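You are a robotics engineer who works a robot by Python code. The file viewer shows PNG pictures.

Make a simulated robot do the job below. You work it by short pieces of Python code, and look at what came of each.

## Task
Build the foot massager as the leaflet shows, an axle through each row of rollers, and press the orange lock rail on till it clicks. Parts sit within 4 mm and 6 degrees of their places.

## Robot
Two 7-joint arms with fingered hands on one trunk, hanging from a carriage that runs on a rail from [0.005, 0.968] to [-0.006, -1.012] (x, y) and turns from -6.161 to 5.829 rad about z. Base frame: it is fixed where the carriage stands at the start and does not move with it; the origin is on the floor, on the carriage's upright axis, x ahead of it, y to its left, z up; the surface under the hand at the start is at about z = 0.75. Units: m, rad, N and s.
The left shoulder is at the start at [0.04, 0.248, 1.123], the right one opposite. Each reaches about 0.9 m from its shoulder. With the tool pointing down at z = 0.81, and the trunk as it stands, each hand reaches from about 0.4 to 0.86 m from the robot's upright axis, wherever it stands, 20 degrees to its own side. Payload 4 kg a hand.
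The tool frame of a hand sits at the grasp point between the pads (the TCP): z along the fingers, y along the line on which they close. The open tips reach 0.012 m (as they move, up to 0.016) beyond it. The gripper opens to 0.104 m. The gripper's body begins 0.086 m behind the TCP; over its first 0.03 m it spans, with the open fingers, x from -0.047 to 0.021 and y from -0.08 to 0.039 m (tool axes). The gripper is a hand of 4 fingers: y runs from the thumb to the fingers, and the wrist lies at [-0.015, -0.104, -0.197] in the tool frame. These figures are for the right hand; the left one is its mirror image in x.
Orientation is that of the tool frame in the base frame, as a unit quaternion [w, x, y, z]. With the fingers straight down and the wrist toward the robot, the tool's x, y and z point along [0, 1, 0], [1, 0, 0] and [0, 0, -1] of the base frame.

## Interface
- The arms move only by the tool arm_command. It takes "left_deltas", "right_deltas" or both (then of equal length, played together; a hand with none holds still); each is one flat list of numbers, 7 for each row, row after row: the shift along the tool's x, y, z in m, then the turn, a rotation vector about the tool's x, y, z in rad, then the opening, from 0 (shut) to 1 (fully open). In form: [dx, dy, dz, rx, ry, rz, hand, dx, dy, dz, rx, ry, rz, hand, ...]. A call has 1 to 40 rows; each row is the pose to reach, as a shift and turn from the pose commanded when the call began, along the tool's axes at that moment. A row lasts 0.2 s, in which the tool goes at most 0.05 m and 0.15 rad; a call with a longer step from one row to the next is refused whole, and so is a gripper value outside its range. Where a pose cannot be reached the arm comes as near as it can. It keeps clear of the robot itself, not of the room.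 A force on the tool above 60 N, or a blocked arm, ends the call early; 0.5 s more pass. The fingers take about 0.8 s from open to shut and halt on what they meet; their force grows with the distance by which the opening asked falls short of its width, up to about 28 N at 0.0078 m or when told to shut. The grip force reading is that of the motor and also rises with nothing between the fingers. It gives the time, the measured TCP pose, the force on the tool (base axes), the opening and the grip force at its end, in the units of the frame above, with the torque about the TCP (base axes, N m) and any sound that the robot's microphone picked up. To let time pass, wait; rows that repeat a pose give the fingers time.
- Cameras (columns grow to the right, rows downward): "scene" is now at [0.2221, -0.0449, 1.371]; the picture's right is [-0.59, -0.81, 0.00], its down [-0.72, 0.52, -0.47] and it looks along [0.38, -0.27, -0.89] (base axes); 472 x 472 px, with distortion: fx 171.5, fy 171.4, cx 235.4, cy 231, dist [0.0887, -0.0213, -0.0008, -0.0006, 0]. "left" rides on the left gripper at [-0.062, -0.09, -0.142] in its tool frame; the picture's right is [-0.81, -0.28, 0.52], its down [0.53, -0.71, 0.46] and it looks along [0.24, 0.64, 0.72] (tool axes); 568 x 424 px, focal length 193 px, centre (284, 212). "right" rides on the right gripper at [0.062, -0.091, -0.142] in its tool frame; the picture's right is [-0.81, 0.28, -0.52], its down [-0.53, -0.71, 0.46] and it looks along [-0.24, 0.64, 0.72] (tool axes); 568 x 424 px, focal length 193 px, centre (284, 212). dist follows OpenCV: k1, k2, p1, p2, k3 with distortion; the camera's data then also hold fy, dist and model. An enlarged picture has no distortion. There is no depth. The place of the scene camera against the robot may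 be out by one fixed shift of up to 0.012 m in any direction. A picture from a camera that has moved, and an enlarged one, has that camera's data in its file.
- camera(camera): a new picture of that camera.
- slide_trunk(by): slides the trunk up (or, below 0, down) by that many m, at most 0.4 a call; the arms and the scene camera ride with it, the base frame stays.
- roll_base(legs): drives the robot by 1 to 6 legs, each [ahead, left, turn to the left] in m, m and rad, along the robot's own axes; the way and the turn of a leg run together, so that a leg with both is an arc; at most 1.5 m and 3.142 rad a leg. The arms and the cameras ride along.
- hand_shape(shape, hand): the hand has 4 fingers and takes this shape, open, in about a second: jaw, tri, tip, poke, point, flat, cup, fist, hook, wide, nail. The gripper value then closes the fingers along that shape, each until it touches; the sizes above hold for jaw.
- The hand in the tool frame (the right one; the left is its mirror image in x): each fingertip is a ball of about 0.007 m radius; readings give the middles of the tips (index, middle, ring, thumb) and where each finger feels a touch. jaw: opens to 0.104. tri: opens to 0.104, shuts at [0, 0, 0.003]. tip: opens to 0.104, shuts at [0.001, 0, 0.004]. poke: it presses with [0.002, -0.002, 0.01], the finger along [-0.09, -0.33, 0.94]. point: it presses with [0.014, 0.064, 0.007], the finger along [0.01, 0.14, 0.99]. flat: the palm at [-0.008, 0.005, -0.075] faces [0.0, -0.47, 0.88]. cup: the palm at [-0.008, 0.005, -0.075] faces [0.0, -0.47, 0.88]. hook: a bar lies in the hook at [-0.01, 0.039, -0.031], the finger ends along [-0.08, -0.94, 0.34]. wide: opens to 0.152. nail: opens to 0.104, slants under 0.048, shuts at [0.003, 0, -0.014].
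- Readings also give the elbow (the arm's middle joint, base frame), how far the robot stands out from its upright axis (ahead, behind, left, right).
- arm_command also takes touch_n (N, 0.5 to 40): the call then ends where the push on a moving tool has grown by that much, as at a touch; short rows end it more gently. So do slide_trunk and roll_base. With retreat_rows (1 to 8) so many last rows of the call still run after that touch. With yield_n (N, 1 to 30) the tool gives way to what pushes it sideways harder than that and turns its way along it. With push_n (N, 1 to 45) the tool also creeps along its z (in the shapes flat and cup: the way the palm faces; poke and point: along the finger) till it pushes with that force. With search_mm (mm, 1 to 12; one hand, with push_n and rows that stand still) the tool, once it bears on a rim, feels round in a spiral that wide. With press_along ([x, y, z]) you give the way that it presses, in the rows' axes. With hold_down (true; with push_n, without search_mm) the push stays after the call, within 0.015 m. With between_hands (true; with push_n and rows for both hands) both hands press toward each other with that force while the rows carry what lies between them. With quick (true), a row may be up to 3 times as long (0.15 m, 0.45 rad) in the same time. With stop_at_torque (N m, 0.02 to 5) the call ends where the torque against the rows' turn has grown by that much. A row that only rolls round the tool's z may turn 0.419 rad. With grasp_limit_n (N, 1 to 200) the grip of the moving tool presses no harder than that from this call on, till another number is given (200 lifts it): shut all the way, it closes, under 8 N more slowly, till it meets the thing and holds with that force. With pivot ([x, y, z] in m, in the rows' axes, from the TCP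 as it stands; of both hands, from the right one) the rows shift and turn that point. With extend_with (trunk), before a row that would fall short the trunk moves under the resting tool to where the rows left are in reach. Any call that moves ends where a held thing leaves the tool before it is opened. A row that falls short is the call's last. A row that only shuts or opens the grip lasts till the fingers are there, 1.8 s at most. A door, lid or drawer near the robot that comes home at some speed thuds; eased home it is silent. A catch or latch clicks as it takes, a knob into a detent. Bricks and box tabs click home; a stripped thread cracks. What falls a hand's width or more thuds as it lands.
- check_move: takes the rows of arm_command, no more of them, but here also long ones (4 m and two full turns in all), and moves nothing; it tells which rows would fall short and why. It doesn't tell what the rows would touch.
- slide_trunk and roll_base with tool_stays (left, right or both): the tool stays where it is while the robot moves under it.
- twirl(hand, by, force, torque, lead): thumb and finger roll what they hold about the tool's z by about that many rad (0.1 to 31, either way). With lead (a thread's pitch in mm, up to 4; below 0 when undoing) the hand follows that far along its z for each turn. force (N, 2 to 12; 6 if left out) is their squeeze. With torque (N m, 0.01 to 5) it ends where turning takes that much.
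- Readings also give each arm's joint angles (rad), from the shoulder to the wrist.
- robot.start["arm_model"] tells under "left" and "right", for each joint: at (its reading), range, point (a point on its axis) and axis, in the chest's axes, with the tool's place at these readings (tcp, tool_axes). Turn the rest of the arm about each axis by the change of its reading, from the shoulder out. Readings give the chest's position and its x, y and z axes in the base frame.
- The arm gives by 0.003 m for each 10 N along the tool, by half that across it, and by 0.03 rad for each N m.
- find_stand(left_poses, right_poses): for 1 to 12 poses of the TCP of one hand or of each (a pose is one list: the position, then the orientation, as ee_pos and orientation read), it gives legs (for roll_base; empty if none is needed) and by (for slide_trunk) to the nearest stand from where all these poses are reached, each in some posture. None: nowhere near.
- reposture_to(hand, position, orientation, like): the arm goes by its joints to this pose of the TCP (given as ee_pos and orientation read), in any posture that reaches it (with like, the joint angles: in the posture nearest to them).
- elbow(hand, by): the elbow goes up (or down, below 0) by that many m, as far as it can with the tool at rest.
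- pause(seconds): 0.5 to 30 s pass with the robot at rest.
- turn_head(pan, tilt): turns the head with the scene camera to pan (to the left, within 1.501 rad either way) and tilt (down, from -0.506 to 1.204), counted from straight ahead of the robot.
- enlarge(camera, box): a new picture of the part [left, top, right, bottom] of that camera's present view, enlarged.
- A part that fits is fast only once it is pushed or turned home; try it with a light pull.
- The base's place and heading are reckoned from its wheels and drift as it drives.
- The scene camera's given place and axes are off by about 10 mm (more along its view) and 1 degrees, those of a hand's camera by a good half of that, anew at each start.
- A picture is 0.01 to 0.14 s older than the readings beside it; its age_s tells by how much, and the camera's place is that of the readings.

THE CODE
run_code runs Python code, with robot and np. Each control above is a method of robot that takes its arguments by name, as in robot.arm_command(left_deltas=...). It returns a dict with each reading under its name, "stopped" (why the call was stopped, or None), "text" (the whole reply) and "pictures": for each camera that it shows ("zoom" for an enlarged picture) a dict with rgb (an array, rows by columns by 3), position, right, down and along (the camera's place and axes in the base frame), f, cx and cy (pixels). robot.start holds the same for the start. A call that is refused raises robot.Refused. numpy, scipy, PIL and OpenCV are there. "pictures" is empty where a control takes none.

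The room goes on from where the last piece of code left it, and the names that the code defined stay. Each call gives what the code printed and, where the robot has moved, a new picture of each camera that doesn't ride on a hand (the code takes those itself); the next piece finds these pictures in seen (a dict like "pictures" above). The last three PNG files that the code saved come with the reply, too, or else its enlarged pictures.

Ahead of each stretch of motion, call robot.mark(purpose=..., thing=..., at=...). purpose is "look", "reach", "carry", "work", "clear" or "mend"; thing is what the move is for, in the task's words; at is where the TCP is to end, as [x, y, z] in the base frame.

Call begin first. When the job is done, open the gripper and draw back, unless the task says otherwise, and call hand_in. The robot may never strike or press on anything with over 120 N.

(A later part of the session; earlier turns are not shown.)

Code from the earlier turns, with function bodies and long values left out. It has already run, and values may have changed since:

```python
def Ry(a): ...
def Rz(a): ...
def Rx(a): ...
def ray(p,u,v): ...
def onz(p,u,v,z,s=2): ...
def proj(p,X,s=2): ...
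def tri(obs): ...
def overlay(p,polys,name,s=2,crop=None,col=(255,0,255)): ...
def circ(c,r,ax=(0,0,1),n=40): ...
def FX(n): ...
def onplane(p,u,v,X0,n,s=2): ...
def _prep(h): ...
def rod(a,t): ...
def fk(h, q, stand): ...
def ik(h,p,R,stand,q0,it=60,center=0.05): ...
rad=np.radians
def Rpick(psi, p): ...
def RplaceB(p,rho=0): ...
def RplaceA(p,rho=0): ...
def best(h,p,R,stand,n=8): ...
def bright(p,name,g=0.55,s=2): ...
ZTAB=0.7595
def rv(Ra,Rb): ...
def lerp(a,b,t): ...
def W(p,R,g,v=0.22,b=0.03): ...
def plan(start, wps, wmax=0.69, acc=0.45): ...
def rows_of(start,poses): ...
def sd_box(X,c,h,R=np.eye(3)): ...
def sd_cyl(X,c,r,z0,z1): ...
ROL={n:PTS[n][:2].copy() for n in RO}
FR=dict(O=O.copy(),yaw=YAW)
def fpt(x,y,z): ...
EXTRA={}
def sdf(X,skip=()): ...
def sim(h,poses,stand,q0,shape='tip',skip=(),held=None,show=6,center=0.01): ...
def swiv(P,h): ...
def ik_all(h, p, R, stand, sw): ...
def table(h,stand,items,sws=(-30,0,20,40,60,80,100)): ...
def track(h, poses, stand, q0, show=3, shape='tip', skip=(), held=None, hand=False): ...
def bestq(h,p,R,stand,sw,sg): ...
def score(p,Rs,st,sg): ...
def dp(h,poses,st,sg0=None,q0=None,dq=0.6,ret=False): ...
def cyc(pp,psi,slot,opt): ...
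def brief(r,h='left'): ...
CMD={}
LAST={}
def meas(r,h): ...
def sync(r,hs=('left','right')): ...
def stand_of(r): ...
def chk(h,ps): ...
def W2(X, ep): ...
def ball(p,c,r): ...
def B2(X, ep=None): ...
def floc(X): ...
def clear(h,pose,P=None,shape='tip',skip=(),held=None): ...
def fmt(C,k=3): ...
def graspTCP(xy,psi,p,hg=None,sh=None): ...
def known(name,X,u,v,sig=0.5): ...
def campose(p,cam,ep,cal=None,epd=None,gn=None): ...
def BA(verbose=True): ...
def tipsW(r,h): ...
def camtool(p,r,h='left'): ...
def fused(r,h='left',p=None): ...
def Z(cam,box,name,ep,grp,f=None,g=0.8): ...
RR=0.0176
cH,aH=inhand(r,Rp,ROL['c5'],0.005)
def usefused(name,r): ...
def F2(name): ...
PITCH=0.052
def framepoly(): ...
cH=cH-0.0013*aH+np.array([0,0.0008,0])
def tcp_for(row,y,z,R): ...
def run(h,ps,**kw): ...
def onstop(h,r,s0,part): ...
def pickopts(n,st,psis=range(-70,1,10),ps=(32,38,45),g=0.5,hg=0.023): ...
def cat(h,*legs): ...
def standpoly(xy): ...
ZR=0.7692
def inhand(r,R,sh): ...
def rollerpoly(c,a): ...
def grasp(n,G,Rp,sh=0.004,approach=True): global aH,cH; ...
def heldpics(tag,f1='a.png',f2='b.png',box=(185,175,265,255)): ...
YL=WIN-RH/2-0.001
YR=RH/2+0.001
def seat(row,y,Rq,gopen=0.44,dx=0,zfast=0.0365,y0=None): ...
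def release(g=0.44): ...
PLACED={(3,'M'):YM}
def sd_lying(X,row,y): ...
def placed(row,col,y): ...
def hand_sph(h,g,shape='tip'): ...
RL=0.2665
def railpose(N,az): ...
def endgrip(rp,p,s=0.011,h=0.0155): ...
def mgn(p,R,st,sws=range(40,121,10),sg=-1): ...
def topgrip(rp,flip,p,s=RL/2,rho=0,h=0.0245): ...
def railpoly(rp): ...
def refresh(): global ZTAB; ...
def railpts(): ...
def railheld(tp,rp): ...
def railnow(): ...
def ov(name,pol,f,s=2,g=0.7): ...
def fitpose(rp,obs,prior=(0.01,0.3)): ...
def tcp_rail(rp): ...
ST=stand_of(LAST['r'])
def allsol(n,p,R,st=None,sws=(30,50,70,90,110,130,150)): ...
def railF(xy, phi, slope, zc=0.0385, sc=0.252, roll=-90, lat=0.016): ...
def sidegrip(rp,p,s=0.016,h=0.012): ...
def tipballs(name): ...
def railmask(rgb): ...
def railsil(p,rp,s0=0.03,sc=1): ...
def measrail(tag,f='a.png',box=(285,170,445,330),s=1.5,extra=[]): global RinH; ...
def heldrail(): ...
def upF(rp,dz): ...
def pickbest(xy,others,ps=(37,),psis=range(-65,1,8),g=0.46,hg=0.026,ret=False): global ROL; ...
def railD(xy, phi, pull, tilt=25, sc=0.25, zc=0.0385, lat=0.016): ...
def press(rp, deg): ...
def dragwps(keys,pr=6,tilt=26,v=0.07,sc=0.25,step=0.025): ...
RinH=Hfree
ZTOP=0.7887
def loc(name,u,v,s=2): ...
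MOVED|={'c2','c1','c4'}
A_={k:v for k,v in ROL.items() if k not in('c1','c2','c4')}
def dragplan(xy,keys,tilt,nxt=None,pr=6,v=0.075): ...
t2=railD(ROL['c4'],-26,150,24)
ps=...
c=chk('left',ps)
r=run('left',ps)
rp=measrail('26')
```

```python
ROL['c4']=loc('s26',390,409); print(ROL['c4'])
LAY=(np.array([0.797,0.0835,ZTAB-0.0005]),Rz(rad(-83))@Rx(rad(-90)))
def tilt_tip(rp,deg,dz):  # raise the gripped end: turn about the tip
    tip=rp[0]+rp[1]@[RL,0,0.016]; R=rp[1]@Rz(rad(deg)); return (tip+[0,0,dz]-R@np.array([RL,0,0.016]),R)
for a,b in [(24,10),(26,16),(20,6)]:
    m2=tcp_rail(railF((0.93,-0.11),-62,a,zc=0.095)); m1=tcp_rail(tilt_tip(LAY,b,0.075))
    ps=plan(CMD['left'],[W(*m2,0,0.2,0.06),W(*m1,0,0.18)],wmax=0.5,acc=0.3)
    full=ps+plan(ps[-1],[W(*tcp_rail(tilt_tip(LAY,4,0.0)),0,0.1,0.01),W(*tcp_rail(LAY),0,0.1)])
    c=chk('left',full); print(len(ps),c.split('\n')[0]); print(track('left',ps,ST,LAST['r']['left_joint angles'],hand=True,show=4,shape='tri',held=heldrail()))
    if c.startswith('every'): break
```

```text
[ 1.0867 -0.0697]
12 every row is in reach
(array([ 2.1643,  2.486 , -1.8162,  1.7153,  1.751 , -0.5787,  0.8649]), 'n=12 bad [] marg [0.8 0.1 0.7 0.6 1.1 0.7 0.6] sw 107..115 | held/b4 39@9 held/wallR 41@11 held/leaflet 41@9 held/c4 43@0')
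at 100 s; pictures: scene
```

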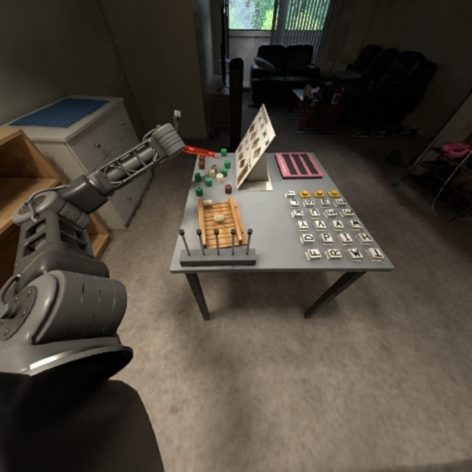

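```python
robot.mark(purpose='carry',thing='orange lock rail',at=[float(v) for v in tcp_rail(LAY)[0]])
r=run('left',ps); brief(r); rp=measrail('27',None)
ps=plan(CMD['left'],[W(*tcp_rail(tilt_tip(LAY,6,0.04)),0,0.1,0.01),W(*tcp_rail(tilt_tip(LAY,3,0.006)),0,0.07,0.004)],wmax=0.3)
print(chk('left',ps).split('\n')[0]); print(track('left',ps,ST,LAST['r']['left_joint angles'],hand=True,show=4,shape='tri',held=heldrail()))
r=run('left',ps); brief(r); rp=measrail('28',extra=framepoly())
```

```text
off: pos [ 0.2 -0.   0.4] rot [ 0.18 -0.14  0.12]
stopped None | clock 102.8 base [0.002, 0.0011, -1.131] chest [-0.0004, -0.0006, 1.0169]
left [0.8322, 0.0693, 0.8826] [0.445, 0.47, 0.64, -0.413] F [-0.1, 0.0, -1.6] T [0.06, 0.01, -0.02] w 0.0002 gf 27.6 q [2.217, 2.498, -1.815, 1.717, 1.7, -0.616, 0.874] elb [0.3606, 0.3307, 0.8665]
  > left_touch: [[-0.009, -0.0001, 0.0042], [0.0099, 0.0, 0.0033], -, [-0.0008, -0.0051, 0.0024]]
  > left joints allow a turn about the tool's z of: [2.269, -2.443]
t 102.8 rail in hand: p 0.9 yaw -2.8 world [-82.   13.9 -90.5] tip [ 0.849  -0.1746  0.0574] v [-0.015 -0.015  0.066  0.006  0.012 -0.007]
every row is in reach
(array([ 2.3156,  2.5513, -2.0718,  1.5047,  2.3854, -0.4968,  0.1605]), 'n=7 bad [] marg [0.6 0.  0.5 0.8 0.5 1.4 2.2] sw 114..122 | held/table 5@6 held/g6 16@6 held/base 16@6 held/b4 17@5')
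  off: pos [-0.1 -1.2  0.5] rot [ 0.32 -0.22  0.08]
stopped None | clock 104.8 base [0.002, 0.0011, -1.131] chest [-0.0003, -0.001, 1.0169]
left [0.8317, 0.0744, 0.7831] [0.494, 0.441, 0.587, -0.465] F [-0.2, -0.1, -1.3] T [0.07, 0.02, -0.03] w 0.0002 gf 28.2 q [2.325, 2.557, -2.07, 1.511, 2.356, -0.496, 0.176] elb [0.3509, 0.3146, 0.8317]
  > left_touch: [[-0.0093, -0.0016, 0.004], [0.0098, -0.0001, 0.0031], -, [-0.0011, -0.0051, 0.0024]]
  > left joints allow a turn about the tool's z of: [0.0, -2.094]
t 104.8 rail in hand: p 1.2 yaw -3.2 world [-83.2   3.  -90.1] tip [ 0.844  -0.1803  0.0065] v [-0.005  0.005 -0.005 -0.001 -0.008  0.002]
at 105 s; pictures: scene, a.png
```

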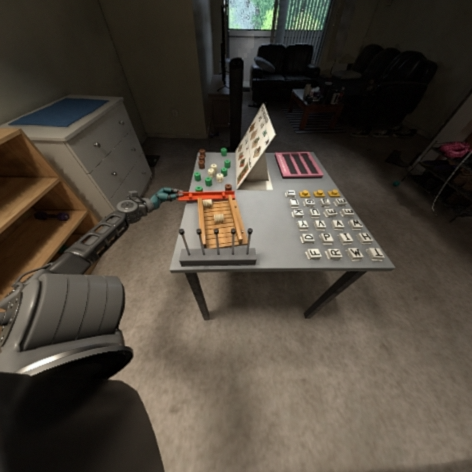

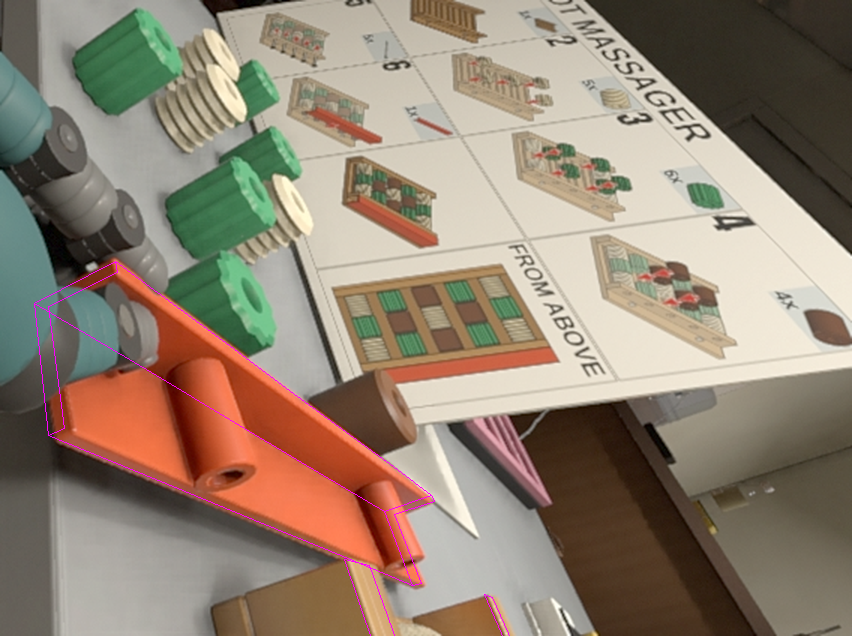

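```python
tg=tcp_rail(press((LAY[0]+[0,0,0.0008],LAY[1]),4))
ps=plan(CMD['left'],[W(*tg,0,0.03)],wmax=0.2); print(chk('left',ps).split('\n')[0])
r=run('left',ps); brief(r)
robot.mark(purpose='clear',thing='orange lock rail',at=[float(v) for v in tg[0]-0.035*tg[1][:,2]+[0,0,0.06]])
r=run('left',[(tg[0],tg[1],0.22)])
P0=CMD['left']; R1=Rpick(-78,38)
ps=plan(P0,[W(P0[0]-0.035*P0[1][:,2]+[0,0,0.008],P0[1],0.25,0.08,0.015),W([0.84,0.08,0.87],R1,0.6,0.2)]); c=chk('left',ps); print(c.split('\n')[0]); assert c.startswith('every')
r=run('left',ps); brief(r)
r=robot.hand_shape(shape='tip',hand='left'); LAST['r']=r; CMD['left']=(CMD['left'][0],CMD['left'][1],1.0)
RAIL=LAY
EXTRA['rail']=lambda X: np.minimum(sd_box(X,RAIL[0]+RAIL[1]@[RL/2,-0.01,0.016],np.array([RL/2,0.01,0.016]),RAIL[1]),sd_box(X,RAIL[0]+RAIL[1]@[RL/2,-0.0115,0.0304],np.array([RL/2,0.0115,0.0015]),RAIL[1]))
Z('left',[270,110,450,300],'l29',2,'l29'); ov('l29',railpoly(RAIL)+sum([standpoly(ROL[n]) for n in ROL],[]),'a.png',2)
```

```text
every row is in reach
  off: pos [ 0.9 -0.7  1.2] rot [ 0.07 -0.1   0.32]
stopped None | clock 106.1 base [0.002, 0.0011, -1.131] chest [0.0014, -0.0001, 1.0182]
left [0.8318, 0.0749, 0.765] [0.492, 0.443, 0.593, -0.457] F [0.2, 0.6, -0.9] T [0.06, 0.0, 0.03] w 0.0002 gf 27.5 q [2.339, 2.564, -2.1, 1.487, 2.381, -0.487, 0.113] elb [0.3497, 0.311, 0.8268]
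  > left_touch: [[-0.0095, 0.0, 0.0038], [0.0082, 0.0005, 0.0028], -, [-0.0014, -0.0045, 0.0027]]
  > left joints allow a turn about the tool's z of: [0.0, -2.094]
  off: pos [ 1.  -0.4  0.9] rot [ 0.11 -0.03  0.15]
every row is in reach
  off: pos [ 0.1 -0.5  2.2] rot [ 0.23 -0.13  0.27]
stopped None | clock 109.3 base [0.002, 0.0011, -1.131] chest [-0.0007, -0.001, 1.0171]
left [0.8409, 0.08, 0.8728] [0.341, 0.565, 0.7, -0.273] F [-0.4, 0.0, 0.7] T [0.0, 0.03, 0.0] w 0.0612 gf 0.1 q [1.183, 2.332, -1.595, 1.728, 2.279, -0.202, 0.6] elb [0.3963, 0.3492, 1.0885]
  > left joints allow a turn about the tool's z of: [2.269, -2.618]
at 110 s; pictures: scene, a.png
```

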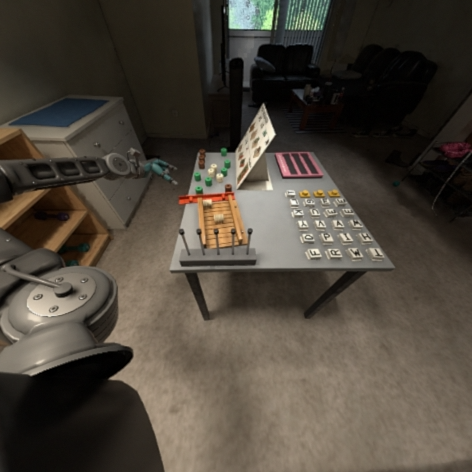

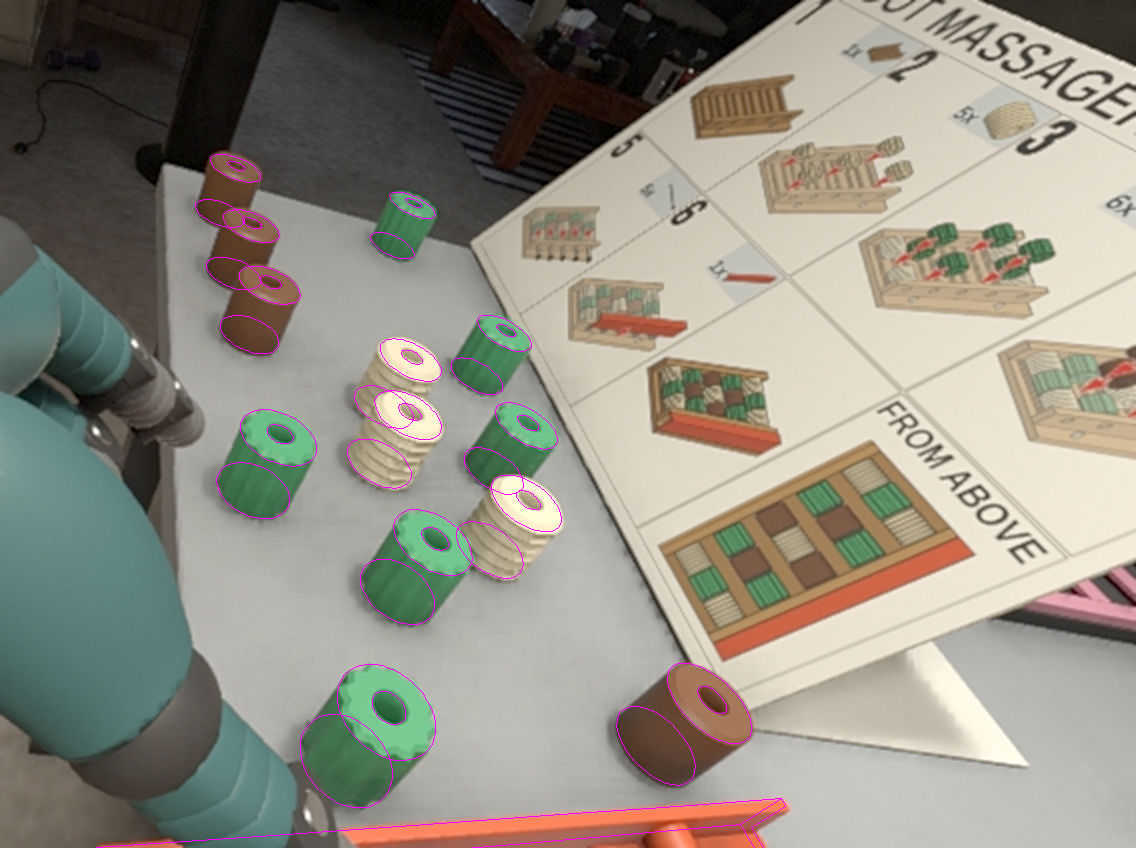

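```python
ZSEAT=0.0282; ST=stand_of(LAST['r']); ey=Rz(FR['yaw'])[:,1]
def nomH(p,hg=0.026,sh=0.004):
    R=Rpick(0,p); a=R.T@np.array([0,0,-1.]); f=np.cross(a,[0,1,0]); f*=np.sign(f[2]); return np.array([0,-0.0015,0.0035])+sh*f+(ZTAB+hg-ZR)*a
def placeopts(row,y,p,tilts,rhos,hg=0.024,sh=0.004,g=0.42):
    for t in tilts:
        for rho in rhos:
            R=RplaceB(t,rho); T=fpt((row-3)*PITCH,y,ZSEAT+0.0193*np.sin(rad(abs(p-t))))-R@nomH(p,hg,sh); m=mgn(T,R,ST,range(30,101,10))
            C=clear('left',(T,R,g),fk('left',m[2],ST)[2] if m[2] is not None else None)
            print(row,'y %.3f'%y,'tilt',t,'rho',rho,'mg %.2f sw %d'%m[:2],fmt(C,5))
placeopts(1,YL,47,(47,),(10,18,25)); placeopts(1,YR,42,(34,38),(10,18,25)); placeopts(5,YR,47,(34,38),(0,))
for n,oth_ in (('c2',()),('c1',('c2',)),('c4',('c1','c2'))):
    o={k:v for k,v in ROL.items() if k!=n and k not in oth_}; print(n,[pickbest(ROL[n],o,ps=(p,),psis=range(-65,1,4)) for p in (42,47,52)])
```

```text
1 y 0.102 tilt 47 rho 10 mg -1.00 sw 0 wrist/ax5 -11 flange/ax5 1 flange/ax4 6 tipF/base 13 cam/ax5 13
1 y 0.102 tilt 47 rho 18 mg -1.00 sw 0 wrist/ax5 8 tipF/base 8 fing/base 15 tipF/table 16 cam/ax5 18
1 y 0.102 tilt 47 rho 25 mg 0.36 sw 50 tipF/base 5 fing/base 10 tipF/table 13 fing/table 18 tipF/wallL 19
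1 y 0.020 tilt 34 rho 10 mg -1.00 sw 0 fing/wallR -4 thumb/wallR 5 tipT/wallR 7 tipF/wallR 8 tipF/base 16
1 y 0.020 tilt 34 rho 18 mg 0.31 sw 60 fing/wallR -4 tipF/wallR 8 tipT/wallR 8 thumb/wallR 9 tipF/base 12
1 y 0.020 tilt 34 rho 25 mg 0.35 sw 60 fing/wallR -8 tipF/wallR 8 tipF/base 8 tipT/wallR 9 thumb/wallR 11
1 y 0.020 tilt 38 rho 10 mg 0.27 sw 50 fing/wallR -5 thumb/wallR 2 tipT/wallR 7 tipF/wallR 7 tipF/base 15
1 y 0.020 tilt 38 rho 18 mg 0.29 sw 50 fing/wallR -6 thumb/wallR 6 tipT/wallR 7 tipF/wallR 7 tipF/base 10
1 y 0.020 tilt 38 rho 25 mg 0.31 sw 50 fing/wallR -11 tipF/base 7 tipF/wallR 7 tipT/wallR 8 curl/wallR 9
5 y 0.020 tilt 34 rho 0 mg 0.29 sw 40 thumb/wallR 3 fing/wallR 4 tipT/wallR 8 tipF/wallR 8 tipF/rail 18
5 y 0.020 tilt 38 rho 0 mg 0.26 sw 40 thumb/wallR -0 fing/wallR 2 tipT/wallR 7 tipF/wallR 8 tipF/rail 17
c2 [(np.float64(0.005132420750644512), -13, 42, 'fing/g5 5 curl/g5 6'), (np.float64(0.00669320176216829), -9, 47, 'fing/g5 7 curl/g5 10'), (np.float64(0.009031135108330063), -9, 52, 'fing/g5 9 curl/g5 10')]
c1 [(np.float64(0.002678985945629278), -33, 42, 'knuck/g4 3 curl/g4 3'), (np.float64(0.00539012541376451), -29, 47, 'curl/g5 5 curl/g4 6'), (np.float64(0.008569127987119101), -25, 52, 'curl/g5 9 curl/g4 9')]
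c4 [(np.float64(0.012858010673955571), -49, 42, 'palm/g4 13 tipT/g3 18'), (-1, None, None, ''), (-1, None, None, '')]
at 110 s; pictures: none, as the robot has not moved
```

```python
def placeopts(row,y,p,tilts,rhos,hg=0.024,sh=0.004,g=0.42):
    for t in tilts:
        for rho in rhos:
            inc=rad(p-t); R=RplaceB(t,rho); T=fpt((row-3)*PITCH,y+RR*np.sin(inc),ZSEAT+0.0165*np.sin(inc))-R@nomH(p,hg,sh); m=mgn(T,R,ST,range(30,101,10))
            C=clear('left',(T,R,g),fk('left',m[2],ST)[2] if m[2] is not None else None)
            print(row,'y %.3f'%y,'p',p,'tilt',t,'rho',rho,'mg %.2f sw %d'%m[:2],fmt(C,5))
placeopts(1,YR,41,(29,32),(14,18,22),hg=0.023,sh=0.005); placeopts(1,YL,47,(47,),(22,25),hg=0.024)
def topick(n,psi,p,hg=0.024,sh=0.004,g=0.46,via=None,retreat=True,high=0.125):
    G,Rp=graspTCP(ROL[n],psi,p,hg,sh); pre=G-0.022*Rp[:,2]+[0,0,0.028]; P0=CMD['left']; wp=[]
    if retreat:
        wp.append(W(P0[0]-0.018*P0[1][:,2]+[0.004,0,0.045],P0[1],P0[2],0.12,0.03))
        m=0.45*P0[0]+0.55*pre; m[2]=ZTAB+high; wp.append(W(m,lerp(P0,(G,Rp,0),0.7)[1],g,0.23,0.06))
    wp+=(via or [])
    wp+=[W(pre,Rp,g,0.2,0.02),W(G-0.008*Rp[:,2]+[0,0,0.006],Rp,g,0.09,0.008),W(G,Rp,g,0.05)]
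    ps=plan(P0,wp); c=chk('left',ps); print(len(ps),c.split('\n')[0]); print(track('left',ps,stand_of(LAST['r']),LAST['r']['left_joint angles'],hand=True,show=7,skip=[n,'table']))
    return G,Rp,ps,c.startswith('every')
G,Rp,ps,ok=topick('c2',-11,47,retreat=False,via=[W([0.88,0.02,0.88],Rpick(-55,58),0.6,0.22,0.05)])
```

```text
1 y 0.020 p 41 tilt 29 rho 14 mg 0.35 sw 60 fing/wallR 2 thumb/wallR 12 tipF/wallR 13 tipT/wallR 13 tipF/base 16
1 y 0.020 p 41 tilt 29 rho 18 mg 0.38 sw 60 fing/wallR 1 tipF/wallR 13 tipT/wallR 13 thumb/wallR 14 tipF/base 14
1 y 0.020 p 41 tilt 29 rho 22 mg 0.40 sw 60 fing/wallR -2 tipF/base 12 tipF/wallR 13 tipT/wallR 14 thumb/wallR 15
1 y 0.020 p 41 tilt 32 rho 14 mg 0.31 sw 60 fing/wallR 0 thumb/wallR 10 tipT/wallR 12 tipF/wallR 12 tipF/base 15
1 y 0.020 p 41 tilt 32 rho 18 mg 0.34 sw 60 fing/wallR -1 thumb/wallR 11 tipF/wallR 12 tipT/wallR 12 tipF/base 13
1 y 0.020 p 41 tilt 32 rho 22 mg 0.36 sw 60 fing/wallR -4 tipF/base 11 tipF/wallR 12 tipT/wallR 12 thumb/wallR 13
1 y 0.102 p 47 tilt 47 rho 22 mg -1.00 sw 0 tipF/base 6 fing/base 12 tipF/table 14 wrist/ax5 18 tipF/wallL 19
1 y 0.102 p 47 tilt 47 rho 25 mg 0.36 sw 50 tipF/base 5 fing/base 10 tipF/table 13 fing/table 18 tipF/wallL 19
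14 left hand would fall short: row 5, 6, 7, 8, 9, 10, 11, 12, 13, 14 (row 5: joint 2, 5 at its end (1 is at the shoulder); short by 0.011 m and 0.07 rad; another posture of the arm reaches the last pose; with extend_with the robot looks for a place from which the rows are in reach)
(array([ 1.2552,  1.1688, -1.4075,  0.8736,  0.5953, -1.387 ,  2.6548]), 'n=14 bad [] marg [1.6 0.2 1.  0.7 0.4 0.5 0.3] sw 58..86 | fing/g5 5@13 curl/g5 8@13 tipF/g5 16@11 knuck/g5 20@13 tipF/c1 25@13 cam/leaflet 29@13 fing/c1 30@13')
at 110 s; pictures: scene
```

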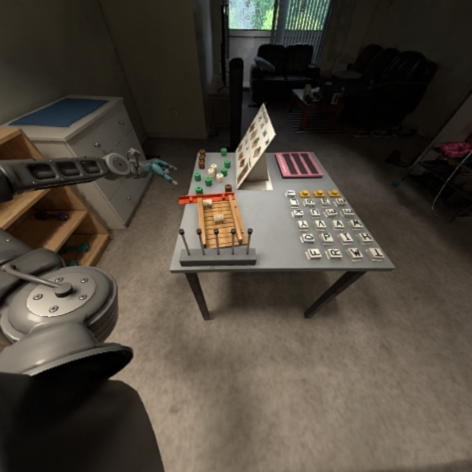

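```python
for via in ([W([0.85,0.05,0.88],Rpick(-72,68),0.6,0.22,0.04),W([0.92,-0.04,0.87],Rpick(-35,60),0.5,0.22,0.05)],[W([0.845,0.05,0.885],Rpick(-78,78),0.6,0.22,0.04),W([0.92,-0.04,0.87],Rpick(-40,66),0.5,0.22,0.05)]):
    G,Rp,ps,ok=topick('c2',-11,47,retreat=False,via=via)
    if ok: break
```

```text
16 every row is in reach
(array([-1.1499,  2.1707,  0.294 ,  0.9186,  1.3325, -1.1125,  2.8729]), 'n=16 bad [15] marg [0.  0.2 1.  0.8 0.7 0.8 0.1] sw 36..63 | fing/g5 7@14 curl/g5 10@14 tipF/g5 16@13 knuck/g5 28@14 tipF/c1 29@14 cam/leaflet 32@14 fing/c1 35@14')
at 110 s; pictures: scene
```

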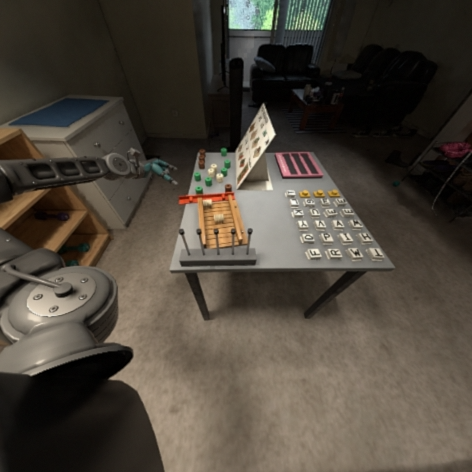

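```python
robot.mark(purpose='reach',thing='cream roller',at=[float(v) for v in G])
r=run('left',ps); brief(r); assert not r['stopped']
r=grasp('c2',G,Rp,0.003,approach=False)
Rq=RplaceB(47,25); T=tcp_for(1,YL,ZSEAT,Rq)
def swivelscan(T,R,g=0.4,shape='tip',h='left'):
    for sw in range(20,131,10):
        for q in ik_all(h,T,R,ST,rad(sw if h=='left' else -sw)):
            if q[5]<0:
                P=fk(h,q,ST)[2]; print('  sw',sw,np.round(q,1),np.round(P[3],2),fmt({k:v for k,v in clear(h,(T,R,g),P,shape).items() if k[0] in('fore','elbow','upper','wrist')},2)); break
swivelscan(T,Rq)
def toplace(row,y,Rq,y0=None,zh=0.058,inc=0,up=0.075,dx=0.03):
    H=tcp_for(row,y if y0 is None else y0,zh,Rq); P0=CMD['left']
    ps=plan(P0,[W(P0[0]+[-0.012,0,up],P0[1],0,0.15,0.035),W(H+[dx,0,0.05],Rq,0,0.23,0.045),W(H,Rq,0,0.11)])
    c=chk('left',ps); print(len(ps),c.split('\n')[0]); print(track('left',ps,stand_of(LAST['r']),LAST['r']['left_joint angles'],hand=True,show=7,held=(np.array([cH]),0.022),skip=['table']))
    return ps,c.startswith('every')
ps,ok=toplace(1,YL,Rq,YL-0.003,dx=0.05)
```

```text
off: pos [0.4 1.3 3.6] rot [0.3  0.2  0.26]
stopped None | clock 114.0 base [0.002, 0.0011, -1.131] chest [0.001, 0.0011, 1.0161]
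left [0.9843, -0.1026, 0.7816] [0.363, 0.088, 0.927, -0.032] F [0.6, -1.1, 2.9] T [0.16, 0.13, 0.0] w 0.0494 gf 0.0 q [-1.157, 2.335, -0.028, 0.88, 1.663, -0.965, 2.869] elb [0.5457, -0.0285, 1.0774]
  > left_touch: [-, [0.0185, 0.0346, -0.0272], -, -]
  > left joints allow a turn about the tool's z of: [2.269, 0.0]
  off: pos [0.1 1.  3.1] rot [0.23 0.06 0.1 ]
stopped None | clock 115.4 base [0.002, 0.0011, -1.131] chest [0.0007, 0.0012, 1.016]
left [0.9836, -0.1027, 0.7807] [0.364, 0.089, 0.926, -0.033] F [0.3, 0.6, 2.7] T [-0.08, 0.0, 0.03] w 0.0311 gf 8.3 q [-1.157, 2.335, -0.028, 0.88, 1.663, -0.962, 2.871] elb [0.5457, -0.0285, 1.0774]
  > left_mean force: [0.09, -0.65, 2.82]
  > left_touch: [[-0.0018, 0.0172, 0.0039], -, -, [-0.001, -0.0181, 0.0044]]
  > right_mean force: [0.0, -0.08, 0.04]
  > left joints allow a turn about the tool's z of: [2.269, 0.0]
cH [ 0.0028 -0.0011  0.0114]
  sw 30 [-0.6  2.5 -0.   1.9  1.9 -1.4  1.3] [0.49 0.01 1.22] wrist/ax5 26 wrist/ax4 46
  sw 40 [-0.6  2.3  0.   1.9  1.8 -1.5  1.3] [0.52 0.04 1.19] wrist/ax5 26 wrist/ax4 46
  sw 50 [-0.6  2.2  0.2  1.9  1.7 -1.6  1.4] [0.54 0.06 1.16] wrist/ax5 26 wrist/ax4 46
  sw 60 [-0.7  2.   0.3  1.9  1.6 -1.8  1.4] [0.55 0.08 1.12] wrist/ax5 26 wrist/ax4 46
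  sw 70 [-0.8  1.9  0.5  1.9  1.5 -1.9  1.4] [0.56 0.1  1.08] wrist/ax5 26 fore/ax4 46
21 every row is in reach
(array([-0.5222,  2.1832,  0.165 ,  1.9373,  1.7553, -1.7091,  1.3458]), 'n=21 bad [] marg [0.  0.3 2.4 0.6 1.1 0.3 0.1] sw 19..51 | held/wallL 6@20 curl/g5 20@0 fing/g5 24@0 tipF/wallL 28@20 held/g3 28@0 held/g5 28@0 cam/ax5 28@20')
at 115 s; pictures: scene
```

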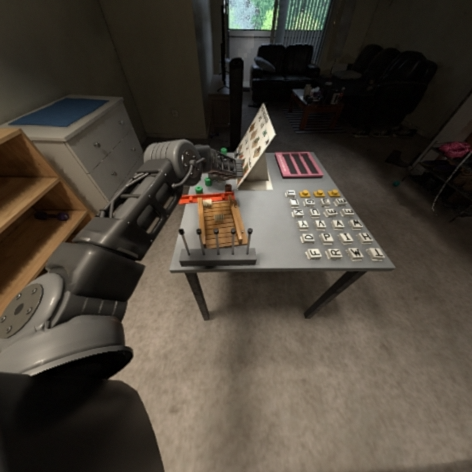

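```python
Z('left',[200,120,400,320],'l30',2,'l30'); ov('l30',sum([standpoly(ROL[n]) for n in ROL],[]),'a.png',1.5)
Z('scene',[185,150,245,210],'s30',2,'s30'); ov('s30',sum([standpoly(ROL[n]) for n in ('g5','g6','b4','g4')],[]),'b.png',1.5)
x,R,_=fused(LAST['r']); print(x+R@np.array([0.0185,0.0346,-0.0272])-[0,0,ZTAB],ROL['g5'])
```

```text
[ 0.9588 -0.0621  0.0367] [ 0.9547 -0.0459]
at 115 s; pictures: a.png, b.png
```

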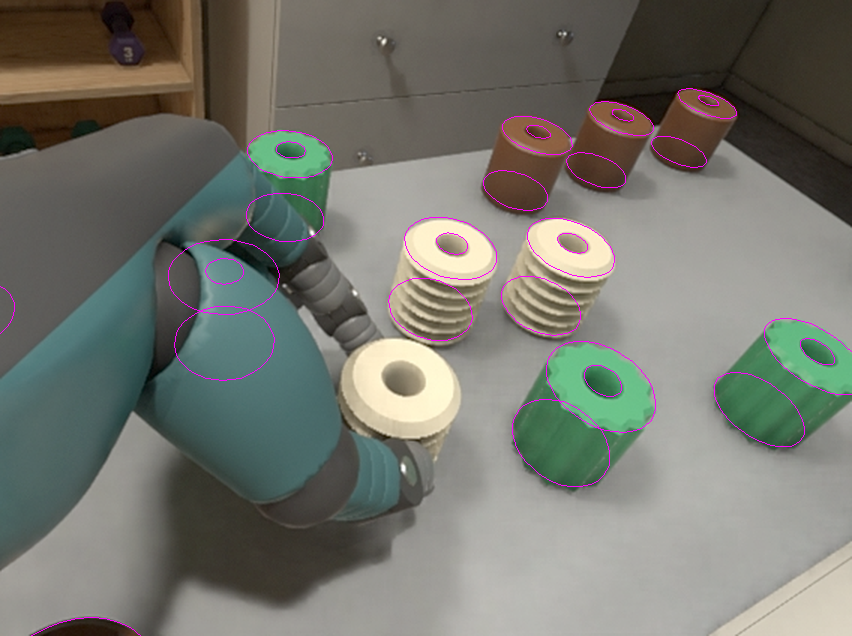

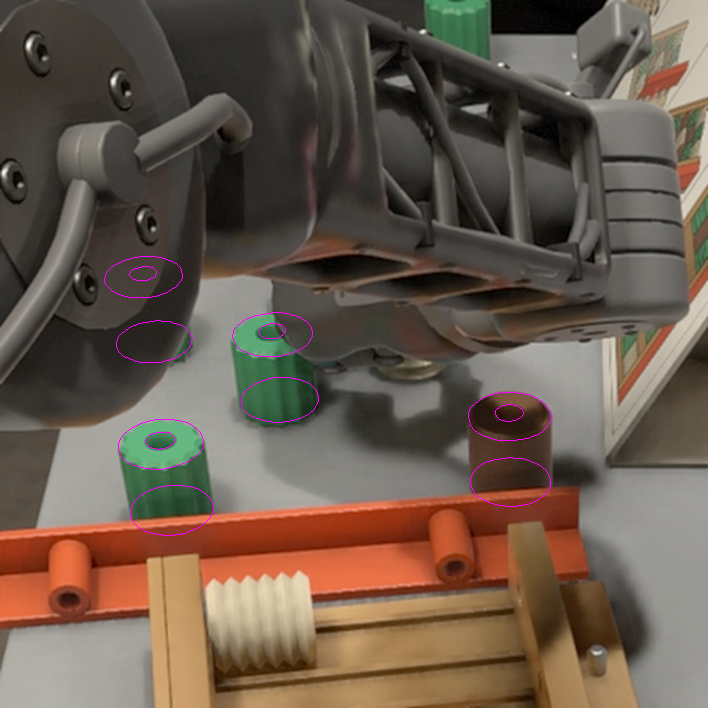

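```python
def hand_sph(h,g,shape='tip'):
    yo=0.007+0.052*g; S=[]
    def seg(n,a,b,r,k=3):
        for t in np.linspace(0,1,k): S.append((n,np.array(a)*(1-t)+np.array(b)*t,r))
    fx={'tip':[0.0],'tri':[-0.008,0.009],'jaw':[-0.006,0.011,0.028]}[shape]
    for x in fx:
        seg('tipF',(x,yo,0.003),(x,yo,0.003),0.0065,1); seg('fing',(x-0.001,0.9*yo+0.008,-0.013),(x-0.005,0.5*yo+0.022,-0.042),0.0085)
    seg('tipT',(0,-yo,0.002),(0,-yo,0.002),0.0065,1); seg('thumb',(0,-0.95*yo-0.006,-0.012),(-0.001,-0.5*yo-0.027,-0.05),0.009); seg('thumb',(-0.003,-0.35*yo-0.028,-0.065),(0,-0.033,-0.09),0.016,2)
    seg('knuck',(-0.011,0.028,-0.068),(0.033,0.026,-0.074),0.012,4)
    yp=min(0.008+0.048*g,0.034)
    if shape!='jaw': seg('curl',(0.03,yp,-0.037),(0.026,-0.01,-0.052),0.0085); seg('curl',(0.031,(yp+0.026)/2,-0.055),(0.031,(yp+0.026)/2,-0.055),0.009,1)
    if shape=='tip': seg('curl',(0.011,yp,-0.031),(0.009,-0.008,-0.044),0.0085)
    for x in (-0.002,0.027): seg('palm',(x,0.002,-0.09),(x,-0.05,-0.125),0.02)
    seg('flange',(0.015,-0.068,-0.148),(0.015,-0.068,-0.148),0.04,1); seg('cam',(-0.063,-0.093,-0.146),(-0.063,-0.093,-0.146),0.019,1)
    m=np.array([1 if h=='left' else -1,1,1])
    return [s[0] for s in S],np.array([s[1]*m for s in S]),np.array([s[2] for s in S])
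_t=np.array(LAST['r']['left_fingertips'])[[0,3]].mean(0); _z=(fused(LAST['r'])[0]+Rp@_t)[2]; _a=Rp.T@np.array([0,0,-1.]); _f=np.cross(_a,[0,1,0]); _f*=np.sign(_f[2]); cH=_t+0.004*_f+(_z-ZR)*_a; print(cH)
ps,ok=toplace(1,YL,Rq,YL-0.003,dx=0.05); assert ok
robot.mark(purpose='carry',thing='cream roller',at=[float(v) for v in T])
r=run('left',ps); brief(r); heldpics('31',box=(180,185,270,275))
```

```text
[ 0.0029 -0.0011  0.0131]
21 every row is in reach
(array([-0.5256,  2.1849,  0.1698,  1.9323,  1.757 , -1.711 ,  1.3433]), 'n=21 bad [] marg [0.  0.3 2.4 0.6 1.1 0.3 0.1] sw 19..51 | held/wallL 6@20 curl/g5 20@0 fing/g5 24@0 held/g3 27@0 held/base 28@20 held/g5 29@0 cam/ax5 29@20')
  off: pos [-1.8 -1.   3.5] rot [ 0.08 -0.14  0.01]
stopped None | clock 120.1 base [0.002, 0.0011, -1.131] chest [-0.0005, 0.0, 1.0173]
left [0.5635, -0.0979, 0.8189] [-0.424, 0.651, 0.621, 0.106] F [-0.1, -0.3, -0.3] T [0.01, 0.0, -0.01] w 0.0296 gf 5.0 q [-0.494, 2.321, 0.066, 1.939, 1.854, -1.593, 1.318] elb [0.5113, 0.049, 1.1989]
  > left_touch: [[-0.0012, 0.0166, 0.0046], -, -, [-0.0021, -0.0177, 0.004]]
  > left joints allow a turn about the tool's z of: [2.793, -1.047]
roller at [-0.1059  0.0985  0.0615]
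at 120 s; pictures: scene, a.png, b.png
```

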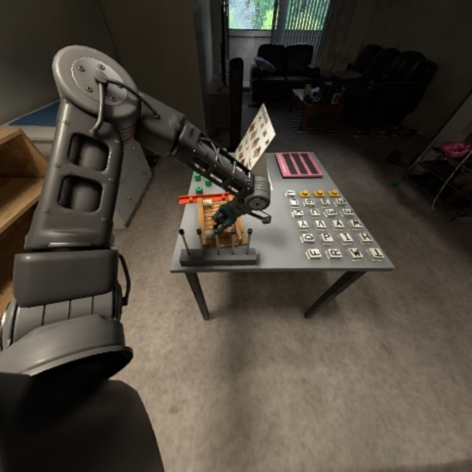

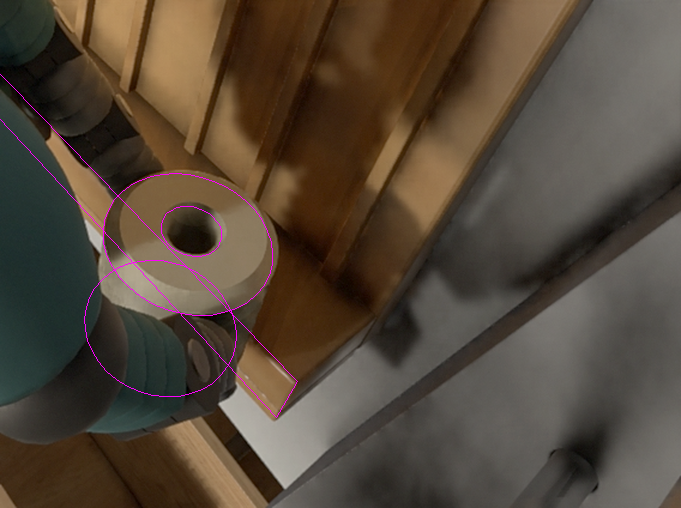

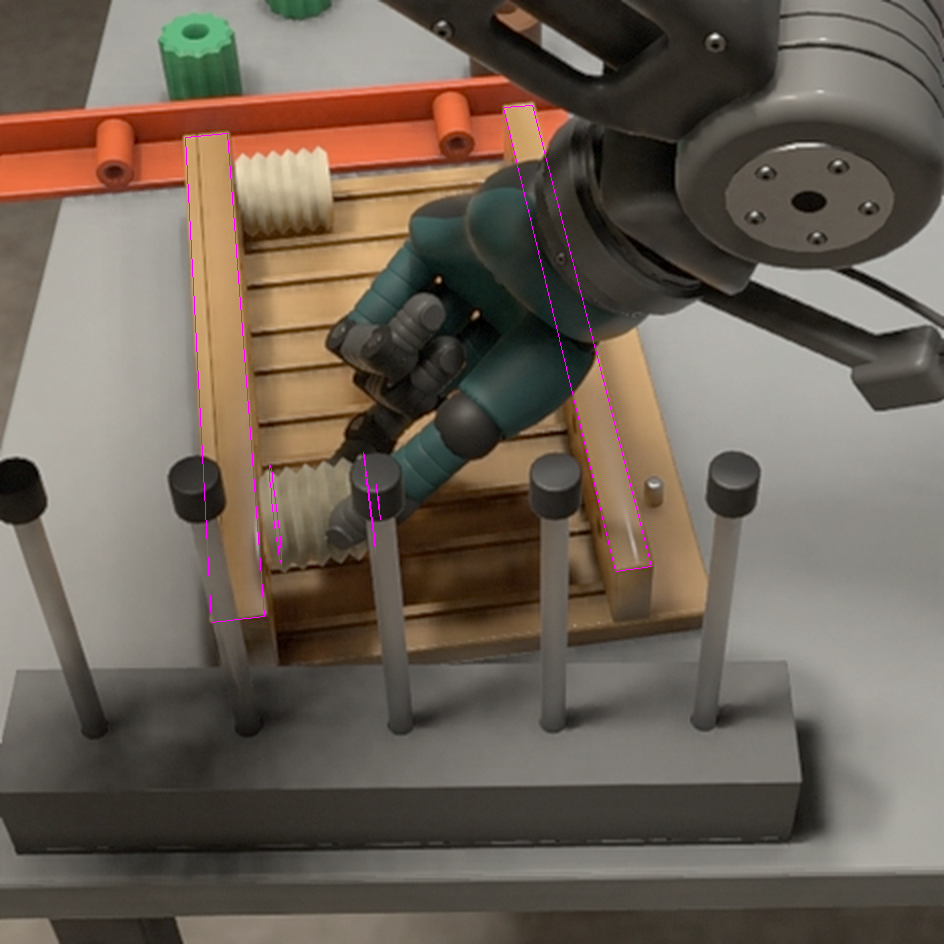

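```python
def resync(h='left',w=1.0):
    x,R,L=fused(LAST['r'],h,robot.camera(camera=h)['pictures'][h]); C=CMD[h]; CMD[h]=(C[0]*(1-w)+w*(x+[0,0,0.0004]),C[1],C[2])
resync()
def seat(row,y,Rq,y0=None,inc=0,zfast=0.036,dx=0):
    dy=RR*np.sin(rad(inc)); dz=0.0165*np.sin(rad(abs(inc))); ex_=Rz(FR['yaw'])[:,0]*dx
    T1=tcp_for(row,(y if y0 is None else y0)+dy,zfast+dz,Rq)+ex_; T2=tcp_for(row,y+dy,0.0245+dz,Rq)+ex_
    ps=plan(CMD['left'],[W(T1,Rq,0,0.04,0.002),W(T2,Rq,0,0.01)])
    r=run('left',ps,touch_n=2); x,R,L=fused(r); c=floc(x+R@cH); print('seat',c,r['left_wrist_force'],r['stopped'] and r['stopped'][:30],'q',r['left_joint angles'],[l for l in r['text'].split('\n') if l.startswith('left_touch')])
    if c[2]>0.032+dz: raise Exception('sits high')
    return r
r=seat(1,YL,Rq,y0=YL-0.001); r=release(0.42); placed(1,'L',YL)
o={k:v for k,v in ROL.items() if k!='c1'}
for g in (0.46,0.42): print([pickbest(ROL['c1'],o,ps=(p,),psis=range(-69,1,4),g=g,hg=0.027) for p in (47,52,56)])
o={k:v for k,v in ROL.items() if k!='c4'}
print([pickbest(ROL['c4'],o,ps=(p,),psis=range(-69,1,4),g=0.42,hg=0.027) for p in (38,42)])
```

```text
off: pos [ 2.4 -1.3  4.7] rot [ 0.09 -0.09 -0.06]
seat [-0.1018  0.1006  0.0292] [-0.4, 1.2, 0.6] stopped in row 9 (left hand):  q [-0.574, 2.316, 0.063, 1.927, 1.827, -1.527, 1.344] ['left_touch: [[-0.0005, 0.016, 0.0045], -, -, [-0.0025, -0.0178, 0.004]]']
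  off: pos [ 2.2  0.1 -0.8] rot [ 0.09 -0.09 -0.06]
[(np.float64(0.004917675066188256), -9, 47, 'curl/g5 5 curl/g4 10'), (np.float64(0.007779217075684519), -69, 52, 'curl/g4 8 tipF/c4 11'), (np.float64(0.010804935967599676), -69, 56, 'tipF/c4 11 curl/g4 11')]
[(np.float64(0.004917675066188256), -9, 47, 'curl/g5 5 curl/g4 12'), (np.float64(0.008051051899640619), -13, 52, 'curl/g4 8 curl/g5 9'), (np.float64(0.010486662602185184), -69, 56, 'curl/g4 10 tipF/c4 11')]
[(np.float64(0.0007974229478320098), -49, 38, 'curl/c1 1 thumb/c1 1'), (np.float64(0.0017400001239534727), -49, 42, 'curl/c1 2 thumb/c1 2')]
at 124 s; pictures: scene
```

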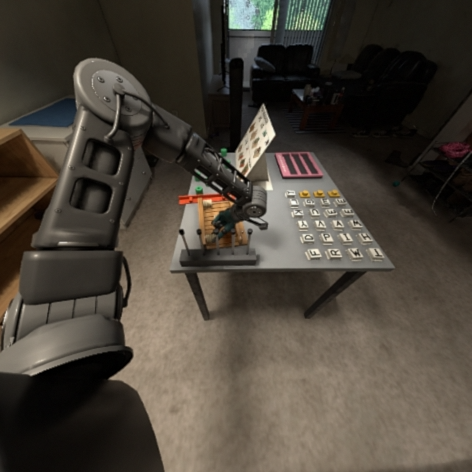

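```python
placeopts(5,YR,50,(32,35,38),(0,),hg=0.026,sh=0.004)
G,Rp,ps,ok=topick('c1',-14,50,hg=0.026,g=0.43)
```

```text
5 y 0.020 p 50 tilt 32 rho 0 mg 0.34 sw 50 thumb/wallR 7 fing/wallR 8 tipT/wallR 12 tipF/wallR 12 tipF/rail 20
5 y 0.020 p 50 tilt 35 rho 0 mg 0.29 sw 40 thumb/wallR 5 fing/wallR 6 tipT/wallR 10 tipF/wallR 11 tipF/rail 19
5 y 0.020 p 50 tilt 38 rho 0 mg 0.27 sw 40 thumb/wallR 2 fing/wallR 4 tipT/wallR 9 tipF/wallR 10 tipF/rail 18
21 every row is in reach
(array([ 1.671 ,  1.0532, -2.3839,  0.5596,  1.2551, -1.0325,  2.5142]), 'n=21 bad [18, 19] marg [0.1 0.3 0.  0.5 1.  0.4 0.4] sw 35..52 | curl/g5 6@20 curl/g4 7@20 tipF/1L 9@0 tipT/1L 15@0 fing/g4 18@20 fing/1L 18@0 knuck/g5 20@20')
at 124 s; pictures: scene
```

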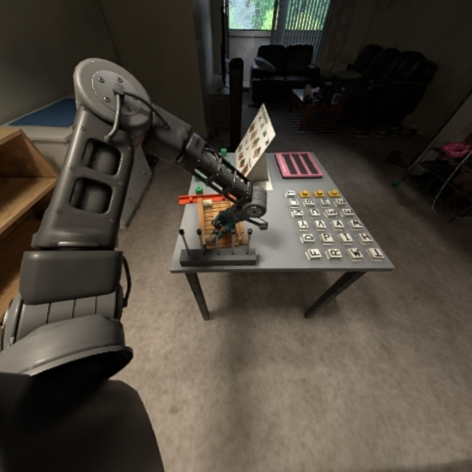

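```python
def topre(n,psi,p,hg=0.024,sh=0.004,g=0.44,via=None,retreat=True,high=0.125,show=6):
    G,Rp=graspTCP(ROL[n],psi,p,hg,sh); pre=G-0.018*Rp[:,2]+[0,0,0.028]; P0=CMD['left']; wp=[]
    if retreat:
        wp.append(W(P0[0]-0.018*P0[1][:,2]+[0.004,0,0.045],P0[1],P0[2],0.12,0.03))
        m=0.45*P0[0]+0.55*pre; m[2]=ZTAB+high; wp.append(W(m,lerp(P0,(G,Rp,0),0.7)[1],g,0.23,0.06))
    wp+=(via or [])+[W(pre,Rp,g,0.2,0.02)]
    ps=plan(P0,wp); full=ps+plan(ps[-1],[W(G-0.008*Rp[:,2]+[0,0,0.006],Rp,g,0.09,0.008),W(G,Rp,g,0.05)])
    c=chk('left',full); print(len(ps),c.split('\n')[0]); print(track('left',full,stand_of(LAST['r']),LAST['r']['left_joint angles'],hand=True,show=show,skip=[n,'table'])[1])
    return G,Rp,ps,c.startswith('every')
def short(r,h='left'):
    print('  t',r['clock'],'stop',r['stopped'],'F',r[h+'_wrist_force'],'w',r[h+'_width'],'gf',r[h+'_finger_force'],'q',r[h+'_joint angles'],'elb',r[h+'_elbow'],[l for l in r['text'].split('\n') if l.startswith(h+'_touch') or 'sound' in l or 'hear' in l or 'short' in l])
def autosync(h='left',tol=0.0022):
    x,R,L=fused(LAST['r'],h,robot.camera(camera=h)['pictures'][h]); d=x+[0,0,0.0004]-CMD[h][0]
    if np.linalg.norm(d)>tol: CMD[h]=(CMD[h][0]+d*0.6,CMD[h][1],CMD[h][2]); print('  resync',np.round(d*1000,1))
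def grasp(n,G,Rp,sh=0.004,lim=10):
    global cH,aH
    g=CMD['left'][2]; ps=plan(CMD['left'],[W(G-0.008*Rp[:,2]+[0,0,0.006],Rp,g,0.08,0.008),W(G,Rp,g,0.05)])
    r=run('left',ps); short(r)
    if r['stopped']: raise Exception('stopped')
    r=run('left',[(G,Rp,0.0)],grasp_limit_n=lim); short(r)
    t=np.array(r['left_fingertips'])[[0,3]].mean(0); aH=Rp.T@np.array([0,0,-1.]); f=np.cross(aH,[0,1,0]); f*=np.sign(f[2])
    x=fused(r,'left',robot.camera(camera='left')['pictures']['left'])[0]; tw=x+Rp@t
    sh_=(np.r_[ROL[n],0]-tw*[1,1,0])@(Rp@f); cH=t+np.clip(sh_,0,0.008)*f+(tw[2]-ZR)*aH; print('cH',cH,'sh',sh_); ROL.pop(n,None)
    if not(0.024<r['left_width']<0.037): raise Exception('bad grasp')
    return r
G,Rp,ps,ok=topre('c1',-14,50,hg=0.026,g=0.43); assert ok
robot.mark(purpose='reach',thing='cream roller',at=[float(v) for v in G])
r=run('left',ps); short(r)
Z('left',[225,110,445,320],'l32',2,'l32'); ov('l32',sum([standpoly(ROL[n]) for n in ROL],[]),'a.png',1.3)
Z('scene',[195,190,255,250],'s32',2,'s32'); ov('s32',sum([rollerpoly(fpt((k[0]-3)*PITCH,y,ZSEAT),ey) for k,y in PLACED.items()],[])+framepoly(),'b.png')
```

```text
19 every row is in reach
n=23 bad [20, 21, 22] marg [0.  0.3 2.3 0.6 1.  0.4 0.4] sw 27..52 | tipF/1L 9@0 tipT/1L 15@0 fing/1L 18@0 tipF/base 22@0 thumb/1L 22@0 curl/g4 25@19
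  off: pos [ 3.2  1.8 -0.4] rot [ 0.01 -0.05  0.2 ]
  t 128.2 stop None F [0.5, -0.2, -1.0] w 0.046 gf 0.1 q [-1.117, 2.155, 0.157, 0.738, 1.543, -0.977, 2.578] elb [0.5581, 0.0225, 1.0722] []
at 128 s; pictures: scene, a.png, b.png
```

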